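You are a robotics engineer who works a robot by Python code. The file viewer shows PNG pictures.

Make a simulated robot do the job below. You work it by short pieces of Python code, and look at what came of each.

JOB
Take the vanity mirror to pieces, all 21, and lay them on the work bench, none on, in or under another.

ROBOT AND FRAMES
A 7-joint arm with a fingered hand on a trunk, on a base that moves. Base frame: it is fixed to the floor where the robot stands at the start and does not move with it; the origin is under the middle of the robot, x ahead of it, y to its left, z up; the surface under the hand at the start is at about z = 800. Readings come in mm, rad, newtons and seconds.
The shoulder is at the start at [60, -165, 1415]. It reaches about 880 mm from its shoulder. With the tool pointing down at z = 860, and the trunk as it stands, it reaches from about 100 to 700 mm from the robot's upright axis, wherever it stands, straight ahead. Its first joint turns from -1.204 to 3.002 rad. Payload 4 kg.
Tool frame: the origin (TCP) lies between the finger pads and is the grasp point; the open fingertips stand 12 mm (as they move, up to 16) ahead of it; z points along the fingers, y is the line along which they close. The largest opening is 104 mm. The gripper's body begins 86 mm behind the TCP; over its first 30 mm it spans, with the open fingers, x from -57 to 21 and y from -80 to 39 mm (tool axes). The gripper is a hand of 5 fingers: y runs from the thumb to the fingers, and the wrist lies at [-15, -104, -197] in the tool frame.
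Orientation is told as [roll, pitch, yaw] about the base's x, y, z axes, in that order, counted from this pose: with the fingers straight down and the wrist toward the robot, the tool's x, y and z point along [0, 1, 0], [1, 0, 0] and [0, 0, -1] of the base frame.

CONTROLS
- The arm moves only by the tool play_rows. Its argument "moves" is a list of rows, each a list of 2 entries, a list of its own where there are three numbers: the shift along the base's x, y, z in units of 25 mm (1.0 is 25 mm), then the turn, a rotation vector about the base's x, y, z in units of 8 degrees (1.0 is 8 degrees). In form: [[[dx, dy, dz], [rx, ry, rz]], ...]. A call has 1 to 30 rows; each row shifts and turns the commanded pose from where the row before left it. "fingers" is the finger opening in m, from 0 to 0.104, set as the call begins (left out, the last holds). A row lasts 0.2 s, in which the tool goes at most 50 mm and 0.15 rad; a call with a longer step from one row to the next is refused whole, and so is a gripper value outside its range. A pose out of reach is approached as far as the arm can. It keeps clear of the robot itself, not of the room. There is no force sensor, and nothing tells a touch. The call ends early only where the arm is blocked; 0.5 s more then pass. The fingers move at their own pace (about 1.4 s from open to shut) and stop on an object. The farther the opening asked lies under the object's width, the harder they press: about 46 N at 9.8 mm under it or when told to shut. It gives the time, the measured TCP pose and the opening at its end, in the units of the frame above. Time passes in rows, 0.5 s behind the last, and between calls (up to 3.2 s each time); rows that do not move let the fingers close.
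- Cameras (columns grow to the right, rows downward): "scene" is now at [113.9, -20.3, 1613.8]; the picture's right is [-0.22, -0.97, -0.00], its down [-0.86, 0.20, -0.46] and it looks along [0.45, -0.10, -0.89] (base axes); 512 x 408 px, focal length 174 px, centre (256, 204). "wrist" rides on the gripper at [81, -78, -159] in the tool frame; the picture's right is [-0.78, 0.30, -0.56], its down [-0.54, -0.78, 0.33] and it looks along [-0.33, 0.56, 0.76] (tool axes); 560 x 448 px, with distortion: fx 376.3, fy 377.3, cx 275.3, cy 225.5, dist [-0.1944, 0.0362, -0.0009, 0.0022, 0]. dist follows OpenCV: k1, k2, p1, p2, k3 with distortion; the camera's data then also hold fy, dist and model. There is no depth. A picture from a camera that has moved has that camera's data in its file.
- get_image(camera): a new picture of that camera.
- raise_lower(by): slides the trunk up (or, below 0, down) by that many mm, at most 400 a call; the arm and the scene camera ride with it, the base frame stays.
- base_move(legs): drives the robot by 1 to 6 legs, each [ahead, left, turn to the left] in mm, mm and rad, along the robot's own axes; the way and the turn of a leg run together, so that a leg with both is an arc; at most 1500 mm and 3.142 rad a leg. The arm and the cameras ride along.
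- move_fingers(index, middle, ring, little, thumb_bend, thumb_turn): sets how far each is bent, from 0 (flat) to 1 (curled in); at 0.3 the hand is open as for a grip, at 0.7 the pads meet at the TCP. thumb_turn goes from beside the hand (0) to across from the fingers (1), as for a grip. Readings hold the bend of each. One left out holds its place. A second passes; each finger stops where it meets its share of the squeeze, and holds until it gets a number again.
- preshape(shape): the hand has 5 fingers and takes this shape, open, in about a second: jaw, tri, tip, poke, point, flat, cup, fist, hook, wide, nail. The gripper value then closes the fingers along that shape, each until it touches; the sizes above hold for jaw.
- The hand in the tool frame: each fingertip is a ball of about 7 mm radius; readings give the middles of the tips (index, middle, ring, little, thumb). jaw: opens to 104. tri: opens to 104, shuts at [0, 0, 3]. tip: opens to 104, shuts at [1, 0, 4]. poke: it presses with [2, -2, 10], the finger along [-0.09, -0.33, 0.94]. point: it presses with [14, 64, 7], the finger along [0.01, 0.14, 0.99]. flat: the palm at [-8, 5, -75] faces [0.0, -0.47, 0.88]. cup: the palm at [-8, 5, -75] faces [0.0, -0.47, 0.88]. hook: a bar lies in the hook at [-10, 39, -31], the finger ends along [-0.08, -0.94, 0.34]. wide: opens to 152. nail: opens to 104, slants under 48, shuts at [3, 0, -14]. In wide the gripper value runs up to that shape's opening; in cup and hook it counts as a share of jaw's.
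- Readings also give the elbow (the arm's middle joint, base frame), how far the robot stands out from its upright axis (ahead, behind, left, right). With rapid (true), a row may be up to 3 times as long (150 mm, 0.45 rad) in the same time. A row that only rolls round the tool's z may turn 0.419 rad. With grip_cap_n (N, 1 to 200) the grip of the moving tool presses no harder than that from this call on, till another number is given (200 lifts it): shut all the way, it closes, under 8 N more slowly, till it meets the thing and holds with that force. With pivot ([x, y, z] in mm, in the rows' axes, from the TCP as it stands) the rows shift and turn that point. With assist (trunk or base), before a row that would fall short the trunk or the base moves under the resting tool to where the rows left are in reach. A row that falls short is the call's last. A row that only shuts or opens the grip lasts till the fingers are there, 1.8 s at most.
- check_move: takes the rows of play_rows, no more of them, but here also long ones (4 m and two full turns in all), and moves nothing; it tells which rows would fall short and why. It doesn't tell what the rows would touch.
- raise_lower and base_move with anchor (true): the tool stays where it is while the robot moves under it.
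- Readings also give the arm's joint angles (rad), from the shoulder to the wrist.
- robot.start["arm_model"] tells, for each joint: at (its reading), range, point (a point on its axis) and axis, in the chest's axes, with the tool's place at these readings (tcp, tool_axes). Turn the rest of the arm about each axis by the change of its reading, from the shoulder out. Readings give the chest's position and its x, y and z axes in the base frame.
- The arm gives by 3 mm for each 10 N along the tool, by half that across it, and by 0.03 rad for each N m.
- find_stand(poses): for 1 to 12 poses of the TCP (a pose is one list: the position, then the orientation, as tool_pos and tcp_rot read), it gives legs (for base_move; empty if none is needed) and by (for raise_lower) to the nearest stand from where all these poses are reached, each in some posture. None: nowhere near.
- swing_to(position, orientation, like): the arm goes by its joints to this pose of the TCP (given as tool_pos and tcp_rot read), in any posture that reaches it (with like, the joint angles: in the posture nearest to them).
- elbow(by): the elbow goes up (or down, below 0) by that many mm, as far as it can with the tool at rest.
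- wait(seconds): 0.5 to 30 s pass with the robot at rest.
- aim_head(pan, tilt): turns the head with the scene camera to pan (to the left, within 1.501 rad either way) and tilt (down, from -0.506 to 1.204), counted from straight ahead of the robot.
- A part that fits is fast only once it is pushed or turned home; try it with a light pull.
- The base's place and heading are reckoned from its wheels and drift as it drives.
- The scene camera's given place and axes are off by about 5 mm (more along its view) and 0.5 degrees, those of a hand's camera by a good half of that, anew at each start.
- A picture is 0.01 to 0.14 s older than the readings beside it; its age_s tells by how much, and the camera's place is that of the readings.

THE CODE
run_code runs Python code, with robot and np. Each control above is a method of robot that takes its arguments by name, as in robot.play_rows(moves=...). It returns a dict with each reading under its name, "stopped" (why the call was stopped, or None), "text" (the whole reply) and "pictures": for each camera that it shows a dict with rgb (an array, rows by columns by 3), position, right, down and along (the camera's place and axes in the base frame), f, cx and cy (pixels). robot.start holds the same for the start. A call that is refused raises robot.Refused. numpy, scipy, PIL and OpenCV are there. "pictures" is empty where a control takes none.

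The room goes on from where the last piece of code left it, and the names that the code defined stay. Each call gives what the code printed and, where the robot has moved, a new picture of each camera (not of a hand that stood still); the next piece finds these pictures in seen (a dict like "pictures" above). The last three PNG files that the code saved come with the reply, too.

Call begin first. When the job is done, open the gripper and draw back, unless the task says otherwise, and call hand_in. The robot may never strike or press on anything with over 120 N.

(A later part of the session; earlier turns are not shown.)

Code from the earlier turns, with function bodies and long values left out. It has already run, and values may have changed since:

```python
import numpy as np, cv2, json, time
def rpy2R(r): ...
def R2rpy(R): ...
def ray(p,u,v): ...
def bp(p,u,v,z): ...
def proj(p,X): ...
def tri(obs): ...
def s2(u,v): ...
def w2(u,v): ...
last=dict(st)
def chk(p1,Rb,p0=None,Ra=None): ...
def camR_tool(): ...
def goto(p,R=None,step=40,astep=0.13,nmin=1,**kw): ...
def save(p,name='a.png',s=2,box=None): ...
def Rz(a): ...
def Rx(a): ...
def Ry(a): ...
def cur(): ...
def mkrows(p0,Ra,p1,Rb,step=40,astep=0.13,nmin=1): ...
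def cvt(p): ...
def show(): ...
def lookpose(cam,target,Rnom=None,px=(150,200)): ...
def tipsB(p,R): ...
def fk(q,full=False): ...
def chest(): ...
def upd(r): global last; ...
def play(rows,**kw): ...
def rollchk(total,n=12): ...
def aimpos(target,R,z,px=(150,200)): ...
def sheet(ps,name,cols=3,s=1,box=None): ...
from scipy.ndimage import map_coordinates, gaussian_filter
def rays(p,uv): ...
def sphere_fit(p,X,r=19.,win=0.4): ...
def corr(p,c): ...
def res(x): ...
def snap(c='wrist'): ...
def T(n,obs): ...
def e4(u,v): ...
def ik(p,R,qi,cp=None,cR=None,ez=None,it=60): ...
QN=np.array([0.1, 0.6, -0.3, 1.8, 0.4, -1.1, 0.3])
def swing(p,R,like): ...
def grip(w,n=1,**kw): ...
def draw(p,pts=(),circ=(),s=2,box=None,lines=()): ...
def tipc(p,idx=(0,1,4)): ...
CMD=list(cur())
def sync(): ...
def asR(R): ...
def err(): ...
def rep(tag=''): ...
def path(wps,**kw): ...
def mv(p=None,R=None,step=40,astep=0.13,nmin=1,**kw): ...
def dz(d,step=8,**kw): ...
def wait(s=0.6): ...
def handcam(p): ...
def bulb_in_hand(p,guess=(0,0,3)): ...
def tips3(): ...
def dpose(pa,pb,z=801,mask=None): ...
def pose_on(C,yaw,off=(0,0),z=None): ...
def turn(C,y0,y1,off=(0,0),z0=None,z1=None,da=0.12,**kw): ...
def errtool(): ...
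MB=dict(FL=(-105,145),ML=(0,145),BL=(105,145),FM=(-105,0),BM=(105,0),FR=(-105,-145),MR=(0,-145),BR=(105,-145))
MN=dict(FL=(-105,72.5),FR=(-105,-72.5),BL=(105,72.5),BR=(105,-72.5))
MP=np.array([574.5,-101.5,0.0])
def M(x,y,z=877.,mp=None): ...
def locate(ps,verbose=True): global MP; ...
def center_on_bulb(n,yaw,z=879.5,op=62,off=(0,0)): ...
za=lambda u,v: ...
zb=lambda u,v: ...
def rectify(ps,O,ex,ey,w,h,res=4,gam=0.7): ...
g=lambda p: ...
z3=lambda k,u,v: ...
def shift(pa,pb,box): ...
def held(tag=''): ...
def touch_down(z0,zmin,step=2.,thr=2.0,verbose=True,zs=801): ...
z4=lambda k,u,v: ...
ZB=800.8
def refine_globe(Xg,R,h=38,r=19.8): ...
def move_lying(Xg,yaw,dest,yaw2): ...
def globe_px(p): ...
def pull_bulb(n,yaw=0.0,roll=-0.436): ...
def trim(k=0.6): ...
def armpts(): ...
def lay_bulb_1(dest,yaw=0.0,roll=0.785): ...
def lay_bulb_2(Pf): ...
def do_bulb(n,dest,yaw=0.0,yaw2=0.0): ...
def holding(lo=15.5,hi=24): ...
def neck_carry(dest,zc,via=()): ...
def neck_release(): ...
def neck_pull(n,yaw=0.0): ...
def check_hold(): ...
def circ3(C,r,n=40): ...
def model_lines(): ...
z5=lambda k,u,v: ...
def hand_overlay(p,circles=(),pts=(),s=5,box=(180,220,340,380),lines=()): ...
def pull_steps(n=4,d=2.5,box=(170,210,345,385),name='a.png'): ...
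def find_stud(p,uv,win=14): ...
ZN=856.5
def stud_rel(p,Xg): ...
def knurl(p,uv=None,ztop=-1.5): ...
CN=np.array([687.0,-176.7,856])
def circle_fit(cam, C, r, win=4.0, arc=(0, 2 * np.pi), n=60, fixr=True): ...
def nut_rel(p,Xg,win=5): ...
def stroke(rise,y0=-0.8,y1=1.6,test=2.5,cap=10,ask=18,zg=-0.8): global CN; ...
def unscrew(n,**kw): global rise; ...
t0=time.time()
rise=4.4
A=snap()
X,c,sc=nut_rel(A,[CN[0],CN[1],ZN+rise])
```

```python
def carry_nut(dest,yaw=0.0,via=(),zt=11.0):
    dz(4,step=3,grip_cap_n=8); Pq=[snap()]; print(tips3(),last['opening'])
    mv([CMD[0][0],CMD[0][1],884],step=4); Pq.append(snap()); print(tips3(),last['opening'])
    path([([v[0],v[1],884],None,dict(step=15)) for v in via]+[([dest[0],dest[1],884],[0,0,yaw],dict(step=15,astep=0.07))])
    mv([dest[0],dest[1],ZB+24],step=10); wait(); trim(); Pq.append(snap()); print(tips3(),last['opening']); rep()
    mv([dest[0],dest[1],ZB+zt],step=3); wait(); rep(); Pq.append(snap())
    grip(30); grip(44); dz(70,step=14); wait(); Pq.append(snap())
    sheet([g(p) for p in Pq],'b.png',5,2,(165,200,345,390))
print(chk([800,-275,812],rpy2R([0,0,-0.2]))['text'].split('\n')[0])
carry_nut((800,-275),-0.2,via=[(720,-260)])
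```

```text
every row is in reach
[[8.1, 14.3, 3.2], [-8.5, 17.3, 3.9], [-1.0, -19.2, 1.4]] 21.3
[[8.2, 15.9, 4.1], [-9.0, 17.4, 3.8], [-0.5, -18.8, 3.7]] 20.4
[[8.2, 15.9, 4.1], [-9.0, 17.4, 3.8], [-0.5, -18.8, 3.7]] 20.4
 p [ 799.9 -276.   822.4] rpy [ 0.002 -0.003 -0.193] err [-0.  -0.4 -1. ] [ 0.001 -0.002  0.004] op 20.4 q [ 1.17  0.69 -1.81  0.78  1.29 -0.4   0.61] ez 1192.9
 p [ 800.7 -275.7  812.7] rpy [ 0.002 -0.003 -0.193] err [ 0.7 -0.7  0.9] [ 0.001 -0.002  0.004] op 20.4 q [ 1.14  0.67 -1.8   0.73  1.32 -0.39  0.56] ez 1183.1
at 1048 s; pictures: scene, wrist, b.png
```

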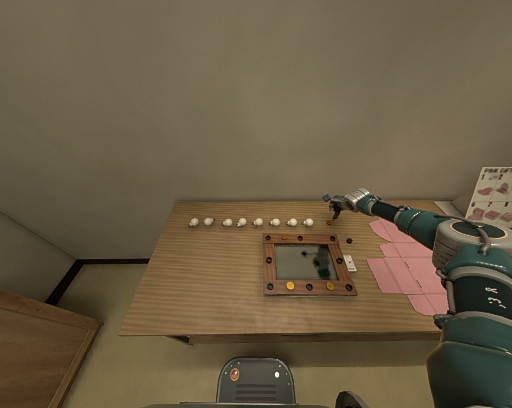

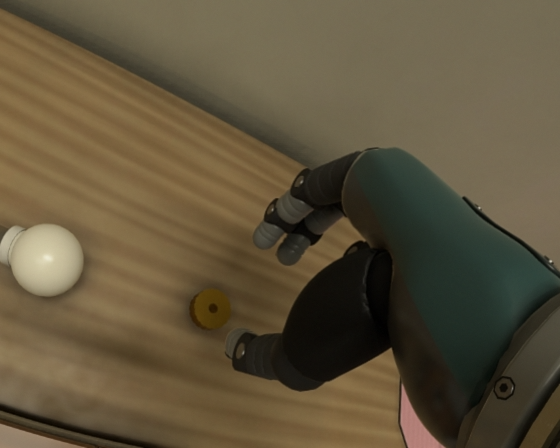

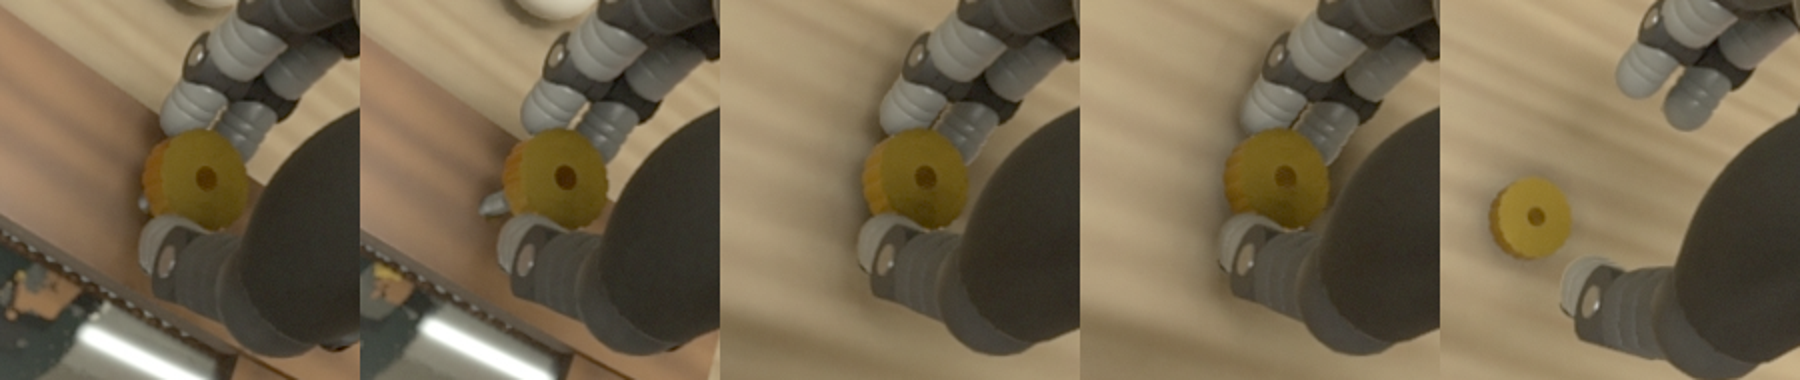

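```python
def nut_approach(n):
    global CN,rise
    N=M(*MN[n],ZN)+[2,0,0]; rise=0.0
    mv([N[0],N[1],905],[0,0,0],fingers=0.044,step=35); wait(); trim(); mv([N[0],N[1],880],step=12); wait(); trim(0.4)
    p=snap(); X,c,sc=nut_rel(p,N,7); print('nut',X,(X-N).round(1),round(sc,2)); assert sc>0.3
    CN=X.copy(); mv([X[0],X[1],ZN+3],step=8); rep()
    a=robot.check_move(moves=mkrows(*CMD,CMD[0],rpy2R([0,0,-0.8]),40,0.3)+mkrows(CMD[0],rpy2R([0,0,-0.8]),CMD[0],rpy2R([0,0,1.6]),40,0.3))['text'].split('\n')[0]; print(a); assert 'every' in a
def stroke2(y0=-0.8,y1=1.6,cap=10,ask=18,zg=-1.0):
    global CN,rise
    z=ZN+rise+zg
    mv([CN[0],CN[1],z+2],[0,0,y0],astep=0.15); assert not last['bad']; wait(0.5)
    e=err()[0]; CMD[0][2]+=0.3*e[2]
    A=snap(); X,c,sc=nut_rel(A,[CN[0],CN[1],ZN+rise],3); dd=X[:2]-CN[:2]
    assert np.linalg.norm(dd)<4.3 and sc>0.28,(dd,sc)
    CN[:2]+=0.7*dd; mv([CN[0],CN[1],z],step=3)
    grip(ask,n=2,grip_cap_n=cap); e0=errtool()[0]
    turn(CN,y0,y1,(0,0),z,z+0.4,da=0.14); assert not last['bad']
    print('rise',round(rise,1),'dC',dd.round(1),'e0',e0,'e1',errtool()[0],'op',last['opening'],'ez',last['elbow'][2])
    grip(42); rise=min(4.4,rise+(y1-y0)/6.283*1.08); return A
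def spin(n,first=True,**kw):
    Pq=[stroke2(**(dict(kw,cap=18,ask=17) if (k==0 and first) else kw)) for k in range(n)]
    sheet([g(p) for p in Pq],'a.png',6,2.7,(215,235,325,345))
nut_approach('BL'); spin(12)
```

```text
nut [685.081 -29.792 856.497] [-4.8  0.7 -0. ] 0.41
 p [684.6 -30.6 860.8] rpy [-0.001  0.     0.002] err [-0.5 -0.9  1.3] [-0.     0.001  0.001] op 43.7 q [ 1.21  0.73 -1.83  1.66  0.5  -0.89  1.44] ez 1204.6
every row is in reach
rise 0.0 dC [ 1.1 -0.7] e0 [-1.6 -0.6 -0.4] e1 [ 1.  -2.  -1.2] op 21.8 ez 1108.1
rise 0.4 dC [ 0.7 -0.7] e0 [ 0.6  0.1 -1.2] e1 [-0.6 -0.  -0.8] op 19.3 ez 1113.7
rise 0.8 dC [ 0.5 -0.2] e0 [-0.4 -0.6 -0.7] e1 [ 1.3  0.2 -0.6] op 21.4 ez 1117.5
rise 1.2 dC [-0.9 -0.5] e0 [-0.3 -1.9  0.4] e1 [-0.9 -0.1  1.4] op 21.8 ez 1125.7
rise 1.7 dC [ 0.3 -0.4] e0 [ 0.  -0.3  1.1] e1 [0.  0.1 1.1] op 22.4 ez 1124.8
rise 2.1 dC [0.2 0.9] e0 [-0.4 -1.7  1.9] e1 [ 1.4 -0.1  1.4] op 22.2 ez 1132.5
rise 2.5 dC [ 0.2 -0.9] e0 [ 0.1 -1.7  1.3] e1 [ 1.4 -0.7  0.7] op 21.6 ez 1137.2
rise 2.9 dC [0.  0.4] e0 [-1.4 -1.7  3.4] e1 [ 1.4 -0.1  2. ] op 21.4 ez 1143.0
rise 3.3 dC [ 0.3 -0.7] e0 [-0.5 -1.4  2.7] e1 [1.4 0.8 1.8] op 23.0 ez 1150.5
rise 3.7 dC [0.  0.7] e0 [ 0.2 -1.9  2.2] e1 [1.6 0.  2.9] op 23.1 ez 1154.6
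rise 4.1 dC [-0.4 -0.3] e0 [-0.2 -2.2  0.5] e1 [-0.6  0.1  1.5] op 22.6 ez 1161.2
rise 4.4 dC [ 0.3 -0.4] e0 [ 0.5 -1.2  1.5] e1 [ 0.6 -1.3  1.8] op 23.1 ez 1163.9
at 1200 s; pictures: scene, wrist, a.png
```

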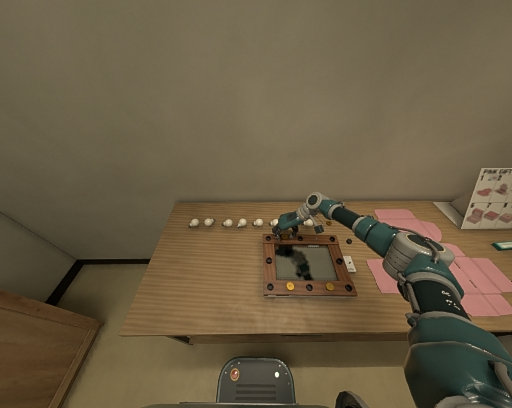

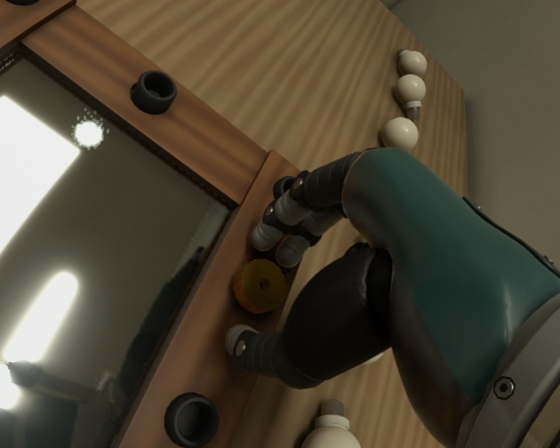

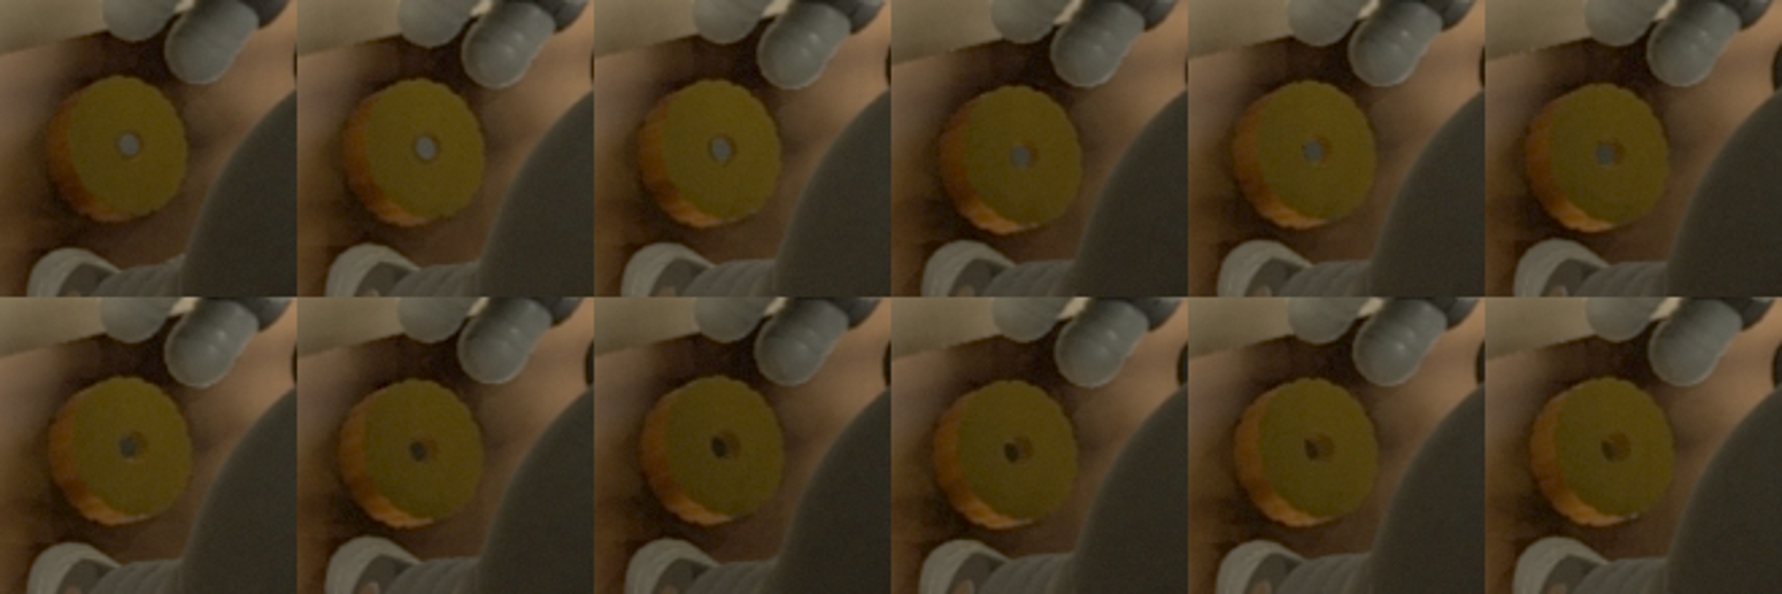

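```python
def nut_lift():
    mv([CN[0],CN[1],ZN+rise+2],[0,0,0.0],astep=0.15); wait(); trim(0.4)
    A=snap(); X,c,sc=nut_rel(A,[CN[0],CN[1],ZN+rise],3); print(X,sc)
    mv([X[0],X[1],ZN+rise-2.7],step=3); e0=errtool()[0]
    grip(17,n=2,grip_cap_n=16); wait(); print(e0,errtool(),tips3(),last['opening'])
    z0=last['tool_pos'][2]; A=snap(); _,c0,_=nut_rel(A,CMD[0]+[0,0,2.7],3)
    pull_steps(3,2.2,box=(190,215,345,365))
    _,c1,s=nut_rel(snap(),CMD[0]+[0,0,2.7],4); d=last['tool_pos'][2]-z0; print('moved',round(d,1),'nut in hand',c0,c1,s)
    return d>4.5 and np.linalg.norm(c1-c0)<1.8
ok=nut_lift(); print(ok)
if ok: carry_nut((795,-335),-0.3,via=[(690,-260)])
```

```text
[687.034 -29.797 860.899] 0.42493710823627495
[ 0.6 -0.1  3.5] (array([-1.1, -0.8,  2.3]), np.float64(0.0)) [[8.7, 14.5, 3.4], [-8.9, 14.4, 2.5], [0.0, -19.5, 3.6]] 20.2
0 2.3 (array([ 0.7, -0.7,  2.2]), np.float64(0.0)) [[8.7, 14.5, 3.4], [-8.8, 16.7, 2.9], [0.0, -19.5, 3.6]] 20.4
1 4.4 (array([-0.7, -0.9,  2.3]), np.float64(-1.0)) [[8.7, 14.5, 3.4], [-8.8, 16.7, 2.9], [0.0, -19.5, 3.6]] 20.4
2 7.2 (array([ 0.2, -1.5,  1.7]), np.float64(-1.0)) [[8.7, 14.5, 3.4], [-8.8, 16.7, 2.9], [0.0, -18.2, 2.5]] 20.6
moved 7.2 nut in hand [-1.501  1.499 -2.7  ] [-2.251  1.749 -2.7  ] 0.41559349218050523
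True
[[8.5, 16.7, 3.6], [-8.8, 16.7, 2.9], [0.5, -18.6, 3.2]] 20.7
[[8.0, 15.4, 4.2], [-7.3, 15.6, 2.8], [0.5, -18.6, 3.2]] 20.6
[[8.0, 15.4, 4.2], [-7.3, 15.6, 2.8], [0.5, -18.6, 3.2]] 21.4
 p [ 793.9 -333.5  823.1] rpy [ 0.     0.001 -0.299] err [-0.4  0.6 -0.7] [0.    0.001 0.001] op 21.4 q [ 1.02  0.7  -1.39  0.64  1.19 -0.5   0.42] ez 1164.2
 p [ 796.2 -335.7  811.9] rpy [ 0.001 -0.002 -0.298] err [ 1.2 -0.7  0.1] [ 0.    -0.003  0.002] op 21.3 q [ 1.    0.65 -1.36  0.55  1.24 -0.48  0.33] ez 1157.4
at 1225 s; pictures: scene, wrist, a.png, b.png
```

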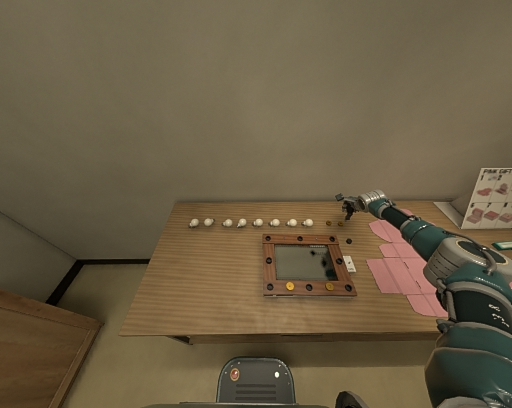

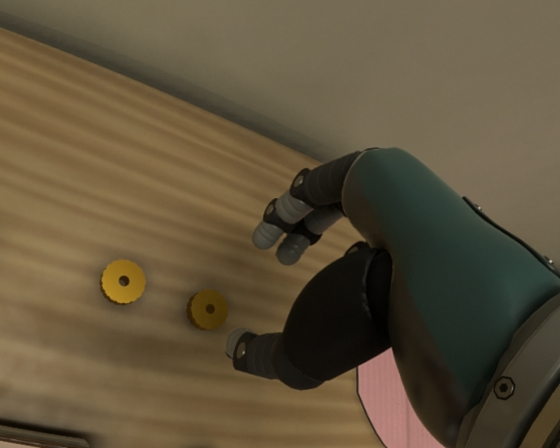

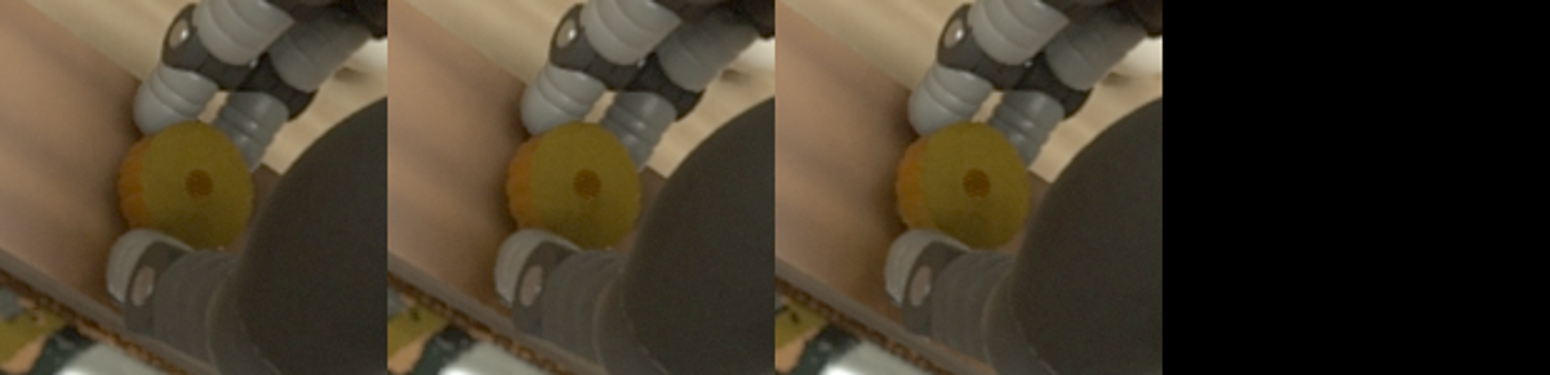

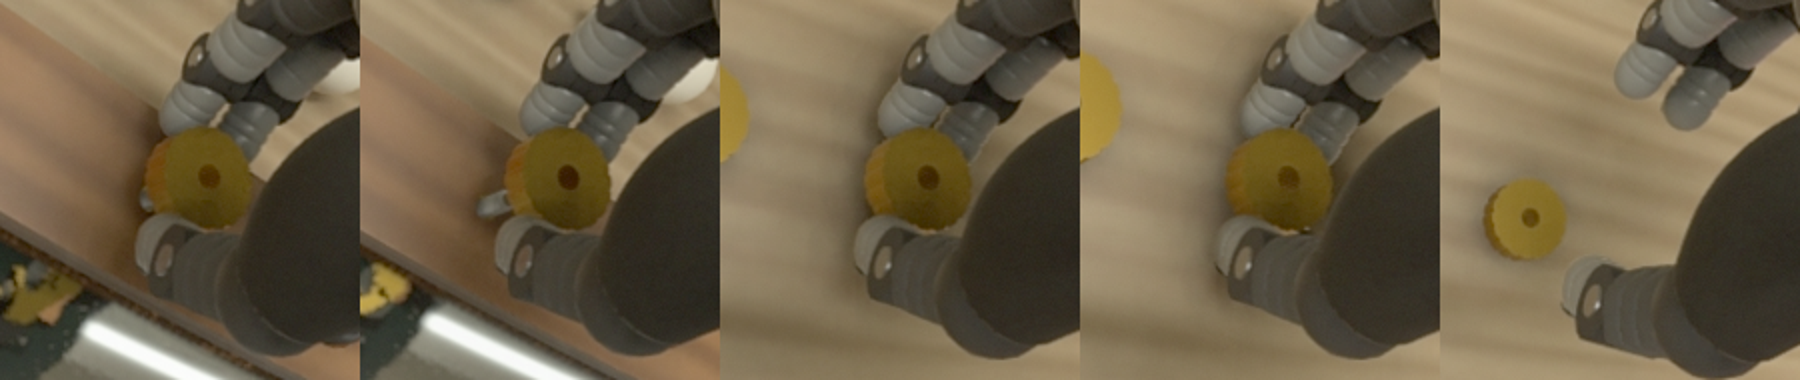

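```python
mv([600,-200,930],[0,0,0]); r=upd(robot.raise_lower(by=70,anchor=True)); wait(); sync(); rep()
for n in ['FR','FL']:
  for ez in [1150,1220]:
    X=M(*MN[n],856); q,e=ik(X,rpy2R([0,0,0.4]),QN,ez=ez); print(n,ez)
    for ys in (np.linspace(0.4,-0.8,7),np.linspace(0.4,1.6,7)):
        qa=q.copy()
        for y in ys: qa,e=ik(X,rpy2R([0,0,y]),qa,ez=ez)
        print('  ',round(y,1),qa.round(2))
    print('   0.4',q.round(2))
```

```text
p [ 599.5 -196.7  929.7] rpy [-0.001  0.002 -0.   ] err [0. 0. 0.] [0. 0. 0.] op 43.2 q [ 0.87  1.22 -1.5   1.85  0.47 -0.69  1.16] ez 1286.8
FR 1150
   -0.8 [-0.05  0.9  -0.74  2.01 -0.06 -1.4   1.76]
   1.6 [ 0.    0.88 -0.34  1.56  1.52 -1.26 -1.59]
   0.4 [-0.43  0.81 -0.11  1.91  0.76 -0.67 -0.13]
FR 1220
   -0.8 [ 0.57  1.06 -1.53  2.01  0.1  -1.39  2.17]
   1.6 [ 0.31  1.11 -0.91  1.56  1.83 -0.96 -1.63]
   0.4 [-0.24  1.13 -0.53  1.91  0.53 -0.45  0.41]
FL 1150
   -0.8 [ 0.65  0.67 -1.62  1.96  0.13 -1.73  2.25]
   1.6 [ 0.28  0.85 -0.85  1.73  1.4  -0.98 -1.18]
   0.4 [ 0.07  0.9  -0.92  2.02  0.13 -0.8   0.77]
FL 1220
   -0.8 [ 1.07  0.57 -2.13  1.96  0.41 -1.63  2.61]
   1.6 [ 0.74  0.97 -1.5   1.73  1.64 -0.66 -1.16]
   0.4 [ 0.72  1.   -1.72  2.02 -0.05 -0.78  1.35]
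at 1230 s; pictures: scene, wrist
```

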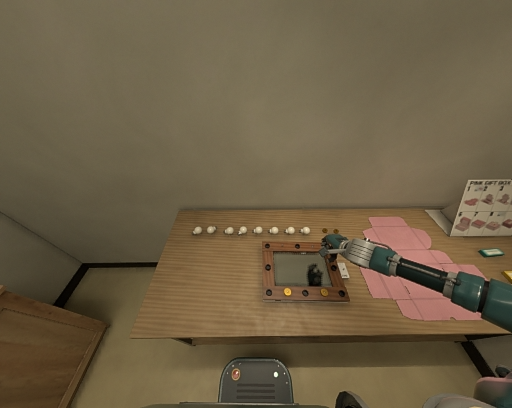

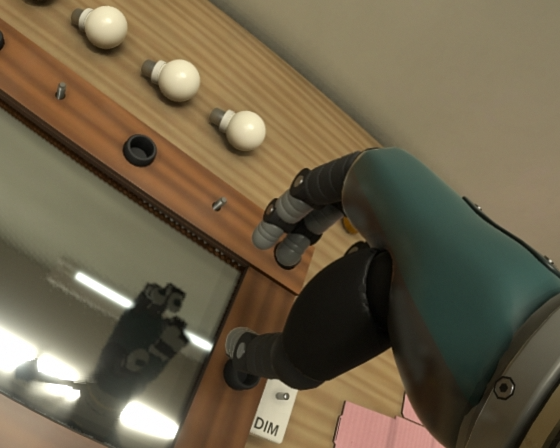

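```python
mv([480,-170,915],[0,0,0]); r=upd(robot.elbow(by=1175-last['elbow'][2])); wait(); sync(); rep()
nut_approach('FR'); spin(12)
```

```text
p [ 480.6 -170.7  914.8] rpy [-0.001  0.    -0.   ] err [0. 0. 0.] [0. 0. 0.] op 43.2 q [-0.43  0.92 -0.18  2.14  0.29 -0.89  0.72] ez 1178.1
nut [ 473.224 -171.43   856.5  ] [-3.5 -0.5  0. ] 0.43
 p [ 472.9 -170.7  859.6] rpy [0.001 0.001 0.001] err [-0.3  0.8  0.1] [0.002 0.001 0.001] op 43.2 q [-0.42  0.83 -0.24  2.    0.21 -0.77  0.69] ez 1151.5
every row is in reach
rise 0.0 dC [ 0.9 -1.3] e0 [ 2.3 -1.5  0.1] e1 [ 0.7 -1.8 -0.8] op 20.9 ez 1226.9
rise 0.4 dC [-0.2 -0.2] e0 [-0.2 -0.5 -2.1] e1 [-0.6 -1.2  0.2] op 22.7 ez 1242.0
rise 0.8 dC [-0.7 -0.3] e0 [ 0.6 -0.2  0.9] e1 [-0.1 -1.3 -0.1] op 23.1 ez 1240.5
rise 1.2 dC [0. 0.] e0 [ 1.2 -0.2  0.8] e1 [-1.2 -2.7  0.2] op 23.9 ez 1241.4
rise 1.7 dC [ 0.5 -0.5] e0 [0.3 0.2 0.3] e1 [-1.2 -0.8  0.8] op 21.2 ez 1243.7
rise 2.1 dC [-0.2 -0.5] e0 [-0.3  0.2  2.6] e1 [ 0.1 -0.2  1.2] op 23.6 ez 1241.1
rise 2.5 dC [-0.4  0. ] e0 [ 0.5 -1.3  2.5] e1 [-2.5 -0.9  1.8] op 22.5 ez 1243.4
rise 2.9 dC [ 1.2 -1.3] e0 [ 0.3 -1.2  2.6] e1 [-0.3 -0.8  1.8] op 22.7 ez 1244.0
rise 3.3 dC [0.2 0.2] e0 [ 1.4 -0.8  1.9] e1 [ 1.  -0.4  1.7] op 23.0 ez 1244.5
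rise 3.7 dC [0.  0.4] e0 [-0.6 -2.3  1.7] e1 [-0.7  1.3  2.8] op 20.9 ez 1245.6
rise 4.1 dC [0.2 0.5] e0 [ 0.3 -1.8  1.4] e1 [0.2 0.9 1.2] op 22.4 ez 1249.8
rise 4.4 dC [1.1 1. ] e0 [-0.8 -1.1  1.7] e1 [ 0.1 -1.8  3.4] op 22.0 ez 1246.9
at 1385 s; pictures: scene, wrist, a.png
```

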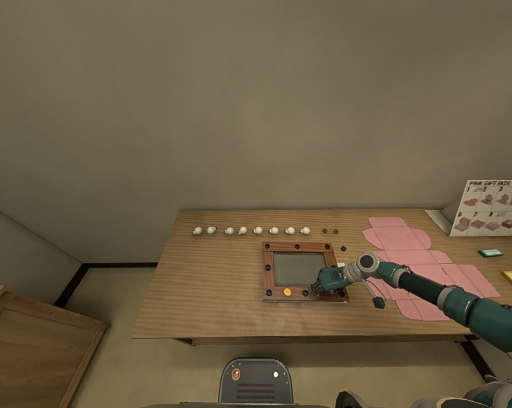

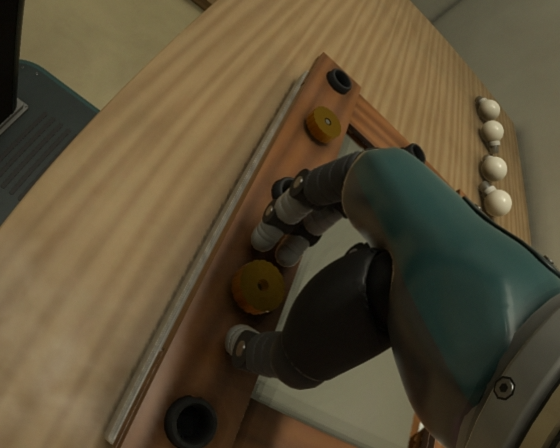

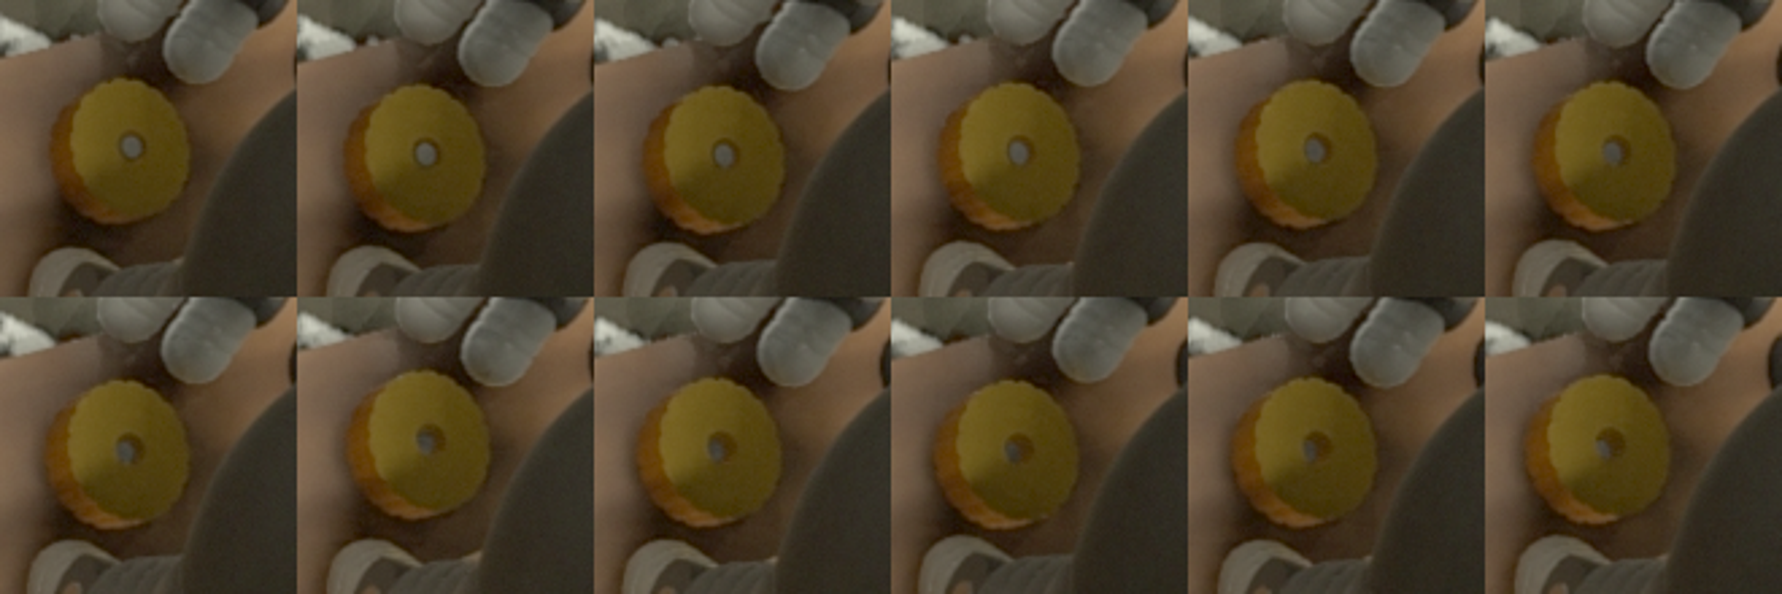

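```python
ok=nut_lift(); print(ok)
if ok: carry_nut((470,-332),0.0)
```

```text
[ 474.06  -172.318  860.9  ] 0.42977564878943386
[-0.8 -0.2  1.5] (array([-0.1, -1.1,  2.1]), np.float64(0.8)) [[9.1, 15.3, 2.7], [-9.1, 17.8, 3.2], [-0.3, -16.2, 2.0]] 22.3
0 2.7 (array([-0.2, -1.3,  1.6]), np.float64(0.8)) [[9.1, 15.3, 2.7], [-9.1, 17.8, 3.2], [-0.3, -16.2, 2.0]] 22.1
1 5.0 (array([-0.1, -0.9,  1.5]), np.float64(-0.2)) [[7.6, 17.5, 2.8], [-7.9, 17.2, 2.3], [0.3, -18.0, 1.9]] 23.1
2 5.8 (array([-0.7,  0.4,  2.9]), np.float64(-0.2)) [[8.6, 14.9, 3.9], [-8.9, 16.8, 3.0], [1.6, -18.4, 2.4]] 21.1
moved 5.8 nut in hand [-0.749  2.751 -2.7  ] [-0.499  2.001 -2.7  ] 0.43396968435534344
True
[[7.8, 16.5, 3.3], [-8.0, 18.5, 4.1], [0.4, -18.1, 2.9]] 22.2
[[8.6, 17.1, 4.6], [-8.0, 18.5, 4.1], [0.0, -17.9, 2.4]] 22.2
[[8.6, 17.1, 4.6], [-9.3, 17.3, 2.8], [1.2, -18.9, 2.8]] 21.4
 p [ 471.6 -332.9  823.3] rpy [0. 0. 0.] err [ 0.6 -0.4 -0.6] [0. 0. 0.] op 21.4 q [-0.32  1.24 -0.51  1.6   0.31 -0.22  0.97] ez 1250.8
 p [ 469.7 -332.4  811.6] rpy [0. 0. 0.] err [-0.3 -0.4 -0.2] [0. 0. 0.] op 20.7 q [-0.29  1.21 -0.53  1.56  0.31 -0.21  0.95] ez 1242.4
at 1406 s; pictures: scene, wrist, a.png, b.png
```

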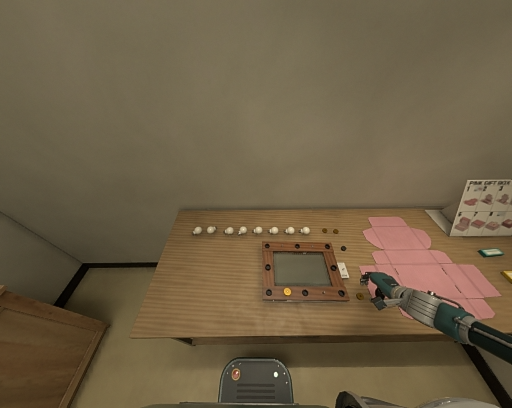

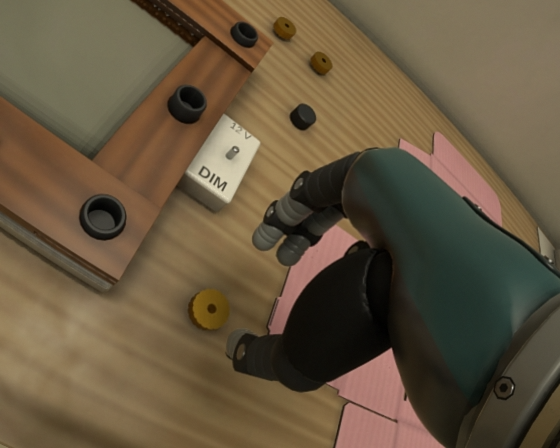

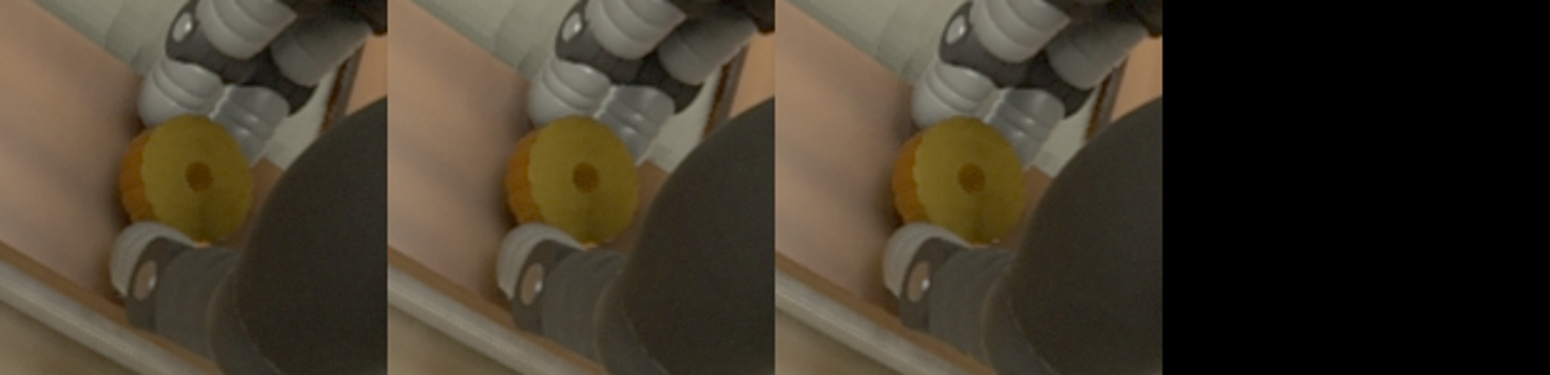

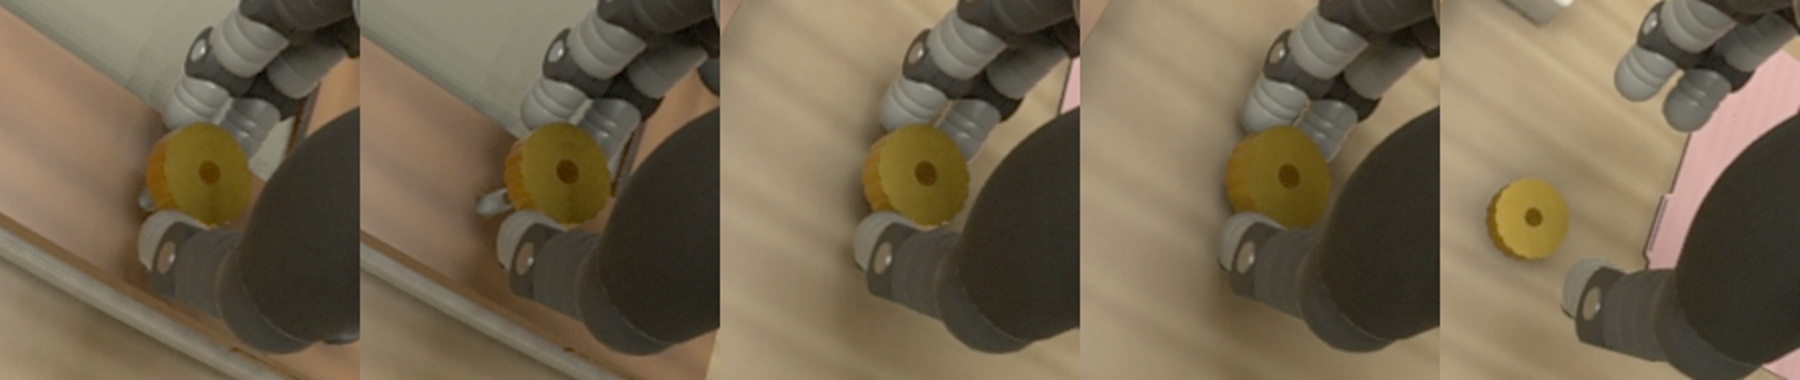

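```python
mv([475,-200,915],[0,0,0]); mv([478,-30,915],[0,0,0]); rep()
nut_approach('FL'); spin(12,y0=-0.7,y1=1.7)
```

```text
p [476.8 -30.5 916. ] rpy [-0.001 -0.002  0.001] err [-1.2 -0.5  1. ] [-0.001 -0.002  0.001] op 42.7 q [-0.11  0.71 -0.65  2.21 -0.04 -1.22  0.93] ez 1109.6
nut [475.632 -27.216 856.496] [-4.2 -1.3 -0. ] 0.42
 p [475.5 -27.7 861. ] rpy [-0.001 -0.002  0.001] err [-0.2 -0.5  1.5] [-0.001 -0.001  0.   ] op 42.7 q [-0.15  0.66 -0.68  2.06 -0.13 -1.08  0.96] ez 1099.6
every row is in reach
rise 0.0 dC [ 2.  -0.7] e0 [-1.8 -0.6  1.6] e1 [ 1.3 -1.3  1.5] op 18.1 ez 1210.7
rise 0.4 dC [ 0.4 -1. ] e0 [ 0.4 -2.   0.6] e1 [ 1.6  0.3 -0.3] op 22.0 ez 1218.7
rise 0.8 dC [ 0.2 -0.5] e0 [-0.3 -1.9  1.2] e1 [0.  0.7 2. ] op 22.7 ez 1226.6
rise 1.2 dC [-0.2  0.2] e0 [ 0.5 -1.6  1. ] e1 [0.5 2.1 0.9] op 18.7 ez 1234.9
rise 1.7 dC [ 0.1 -1.1] e0 [-0.7 -4.4  1.8] e1 [1.6 0.4 2.4] op 23.8 ez 1248.3
rise 2.1 dC [0.3 0.7] e0 [-1.4 -3.4  2.2] e1 [-0.5 -0.5  1.1] op 22.1 ez 1257.2
rise 2.5 dC [-0.5 -0.6] e0 [-0.5 -2.9  0.7] e1 [1.  0.5 3. ] op 22.3 ez 1257.9
rise 2.9 dC [-0.9  0.1] e0 [-0.4 -2.   2.8] e1 [-0.3  1.1  3.2] op 23.0 ez 1257.8
rise 3.3 dC [0.3 0.4] e0 [-1.6 -2.4  2.8] e1 [ 0.4 -0.3  0.9] op 21.8 ez 1258.4
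rise 3.7 dC [-1.  -0.4] e0 [-0.2 -0.2  1.4] e1 [0.2 0.8 1.9] op 22.2 ez 1263.7
rise 4.1 dC [1.2 0.3] e0 [ 1.1 -1.6  1.7] e1 [1.3 0.4 1.5] op 22.0 ez 1254.4
rise 4.4 dC [0.7 0.4] e0 [-0.3 -1.3  2.1] e1 [ 0.7 -0.6  1. ] op 21.9 ez 1256.8
at 1557 s; pictures: scene, wrist, a.png
```

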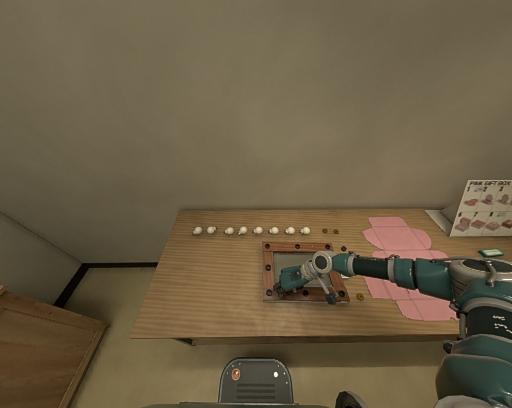

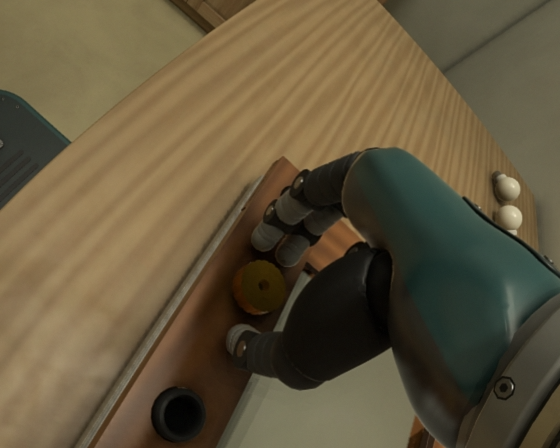

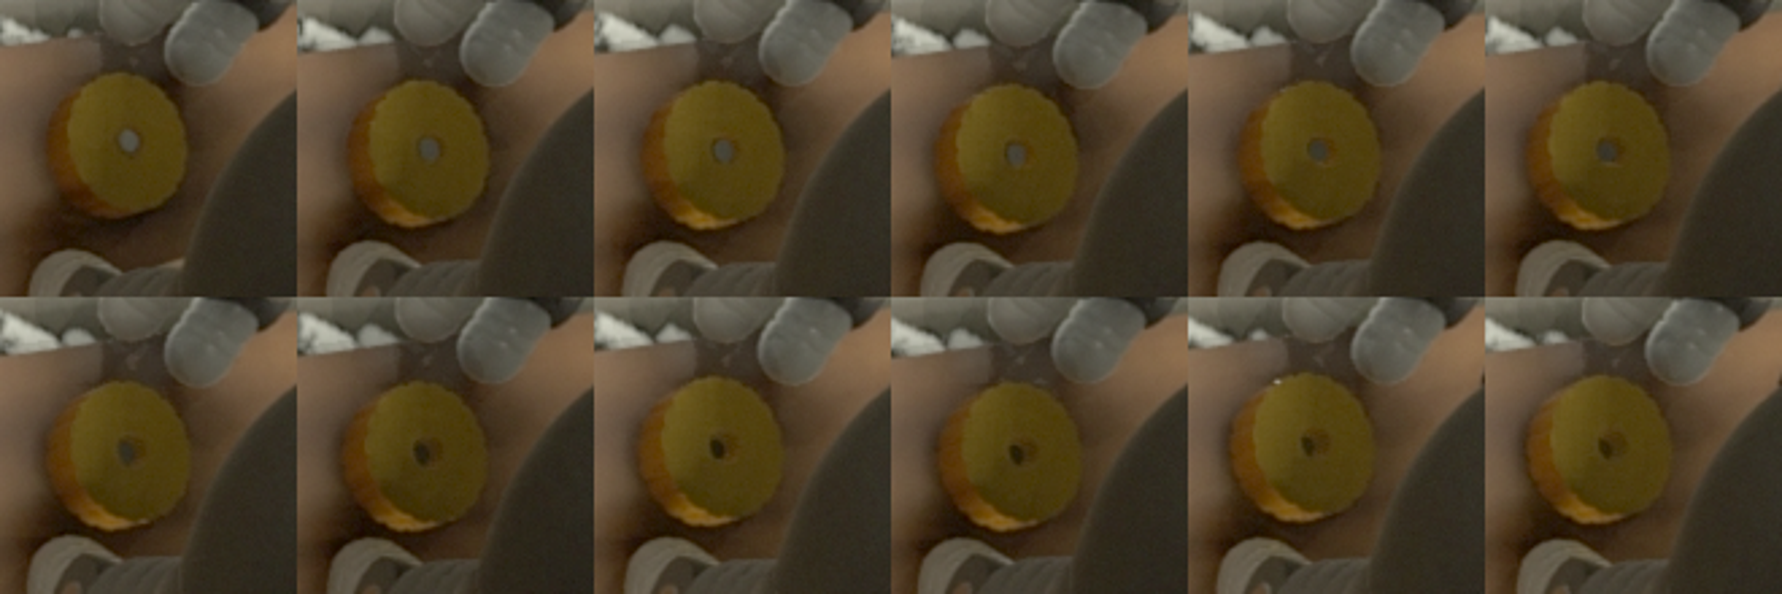

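```python
ok=nut_lift(); print(ok)
p0,Ra=CMD; Rb=rpy2R([0,0,-0.4])
print(robot.check_move(moves=mkrows(p0,Ra,[475,-260,884],Ra,60,.3)+mkrows(np.array([475,-260,884.]),Ra,[408,-325,884],Rb,40,.3)+mkrows(np.array([408,-325,884.]),Rb,[408,-325,812],Rb,30))['text'].split('\n')[0])
if ok: carry_nut((408,-325),-0.4,via=[(475,-260)])
```

```text
[476.756 -28.294 860.9  ] 0.42347048280185196
[ 0.9 -1.1  1.8] (array([ 1.1, -2.2,  2.7]), np.float64(0.5)) [[8.1, 16.6, 3.0], [-9.8, 17.3, 3.4], [0.2, -17.2, 2.3]] 22.3
0 1.3 (array([ 1.5, -1.5,  3.6]), np.float64(0.5)) [[8.1, 16.6, 3.0], [-9.8, 17.3, 3.4], [0.2, -17.2, 2.3]] 22.0
1 4.3 (array([ 2.2, -0.7,  2.8]), np.float64(0.5)) [[8.1, 16.6, 3.0], [-9.8, 17.3, 3.4], [0.2, -17.2, 2.3]] 22.0
2 6.4 (array([ 1.2, -1.3,  2.9]), np.float64(0.5)) [[8.1, 16.6, 3.0], [-9.8, 17.3, 3.4], [0.2, -17.2, 2.3]] 21.7
moved 6.4 nut in hand [-0.749  2.    -2.7  ] [-0.499  2.    -2.7  ] 0.42830872705015044
True
every row is in reach
[[7.7, 17.5, 3.9], [-9.1, 17.7, 3.0], [1.3, -17.9, 3.2]] 21.9
[[8.8, 16.8, 4.2], [-9.1, 17.7, 3.0], [-0.4, -16.7, 3.2]] 22.0
[[7.7, 16.3, 3.6], [-8.3, 17.0, 2.5], [1.9, -18.6, 1.3]] 24.2
 p [ 409.5 -325.5  824.8] rpy [ 0.002  0.    -0.402] err [ 0.6 -0.2  0. ] [ 0.001 -0.    -0.001] op 24.2 q [-0.23  1.37 -0.88  1.8  -0.31 -0.63  2.06] ez 1291.2
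 p [ 406.9 -323.3  811.1] rpy [ 0.002  0.002 -0.402] err [-1.1  1.7 -0.7] [ 0.002  0.001 -0.001] op 23.6 q [-0.17  1.33 -0.94  1.75 -0.33 -0.62  2.07] ez 1279.5
at 1581 s; pictures: scene, wrist, a.png, b.png
```

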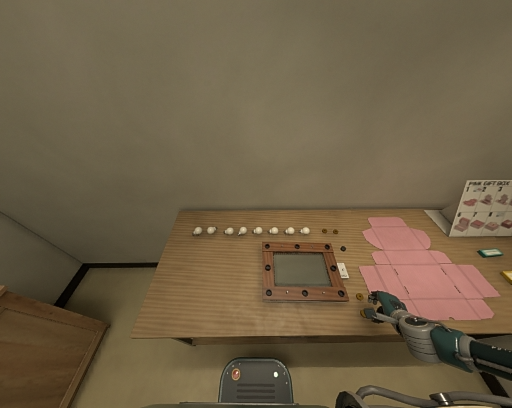

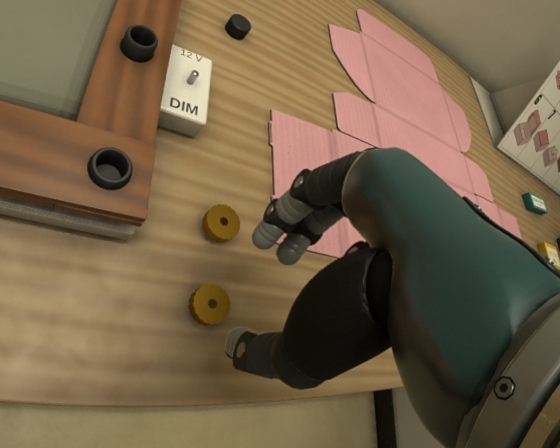

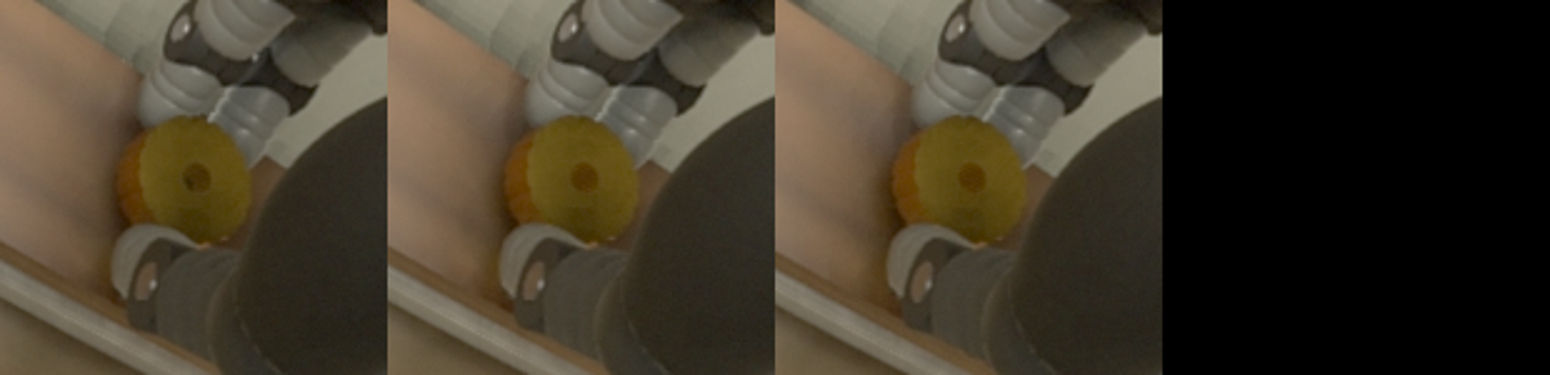

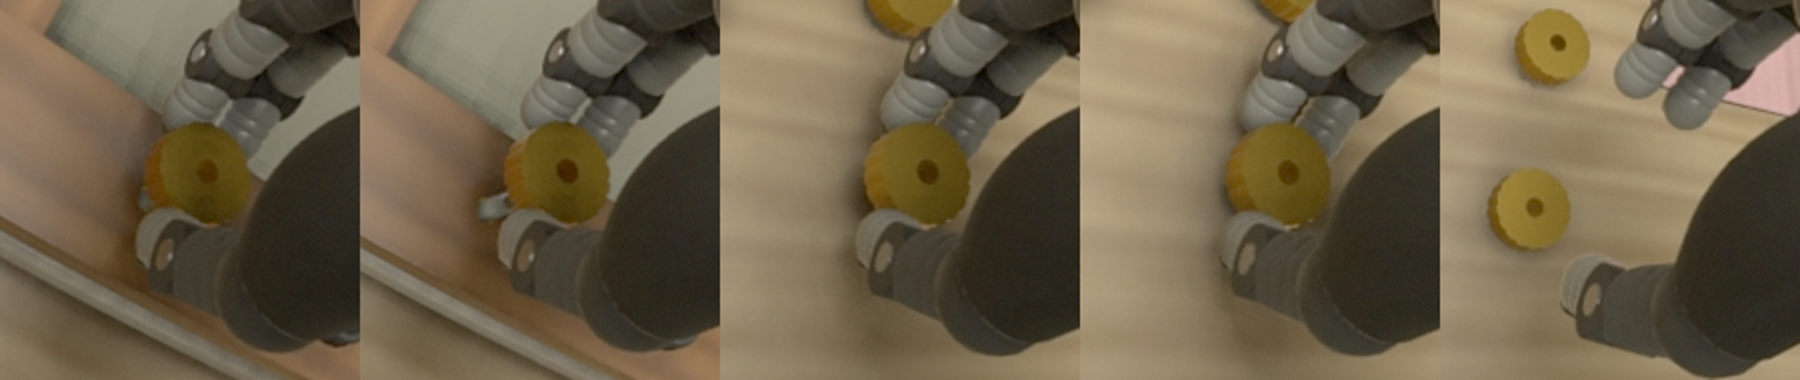

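```python
mv([500,-200,950],[0,0,0]); mv([600,-100,950],[0,0,0])
r=upd(robot.base_move(legs=[[0,110,0]])); r=upd(robot.raise_lower(by=-80,anchor=True)); wait(); sync(); rep()
ZS=849.5
def locate2(ps,zs=ZS):
    global MP
    O=[]
    for p in ps:
        for n,v in MB.items():
            X=M(*v,zs); uv=proj(p,X)[0]
            if not(22<uv[0]<540 and 22<uv[1]<426) or (X-p['position'])@p['along']<50: continue
            if uv[0]>205 and uv[1]>135: continue
            im=gaussian_filter(p['rgb'].astype(float),(0.6,0.6,0))
            th=np.linspace(0,2*np.pi,48,endpoint=False); U=np.stack([np.cos(th),np.sin(th),0*th],1)
            def sc(c):
                f=lambda r:map_coordinates(np.log(im[...,2]+10),proj(p,c+r*U)[:,::-1].T,order=1)
                return np.clip(2*f(9.5)-f(7.6)-f(11.3),-0.4,0.6).mean()
            c=X.copy()
            for stp,w in [(1.0,7),(0.25,1.0)]:
                gs=np.arange(-w,w+1e-6,stp); s_,a,b=max((sc(c+[a,b,0]),a,b) for a in gs for b in gs); c=c+[a,b,0]
            O.append((n,c,s_)); print(n,(c-X).round(1),round(s_,2))
    return O
PS=[]
for yaw,tg in [(0.0,[590,-90,850]),(0.7,[590,-90,850])]:
    R=rpy2R([0,0,yaw]); mv(aimpos(tg,R,970,(130,200)),R); wait(); trim(); PS.append(snap()); O=locate2([PS[-1]])
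sheet([draw(dict(p,rgb=g(p)),lines=[circ3(M(*v,ZS),9.5) for v in MB.values()],pts=[M(*v,ZN) for v in MN.values()],s=2.4,box=(0,0,340,448)) for p in PS],'a.png',2,1)
```

```text
p [602.    9.9 947.5] rpy [-0.001 -0.002 -0.002] err [0. 0. 0.] [0. 0. 0.] op 42.7 q [ 0.49  0.99 -0.79  2.1   0.52 -1.24  0.93] ez 1132.3
BL [ 0.2 -2.   0. ] 0.39
FM [-1. -3.  0.] 0.56
BM [ 1.5 -2.8  0. ] 0.37
ML [-1.5  0.5  0. ] 0.43
BL [-1.   0.5  0. ] 0.37
MR [-1.2 -1.   0. ] 0.45
at 1593 s; pictures: scene, wrist, a.png
```

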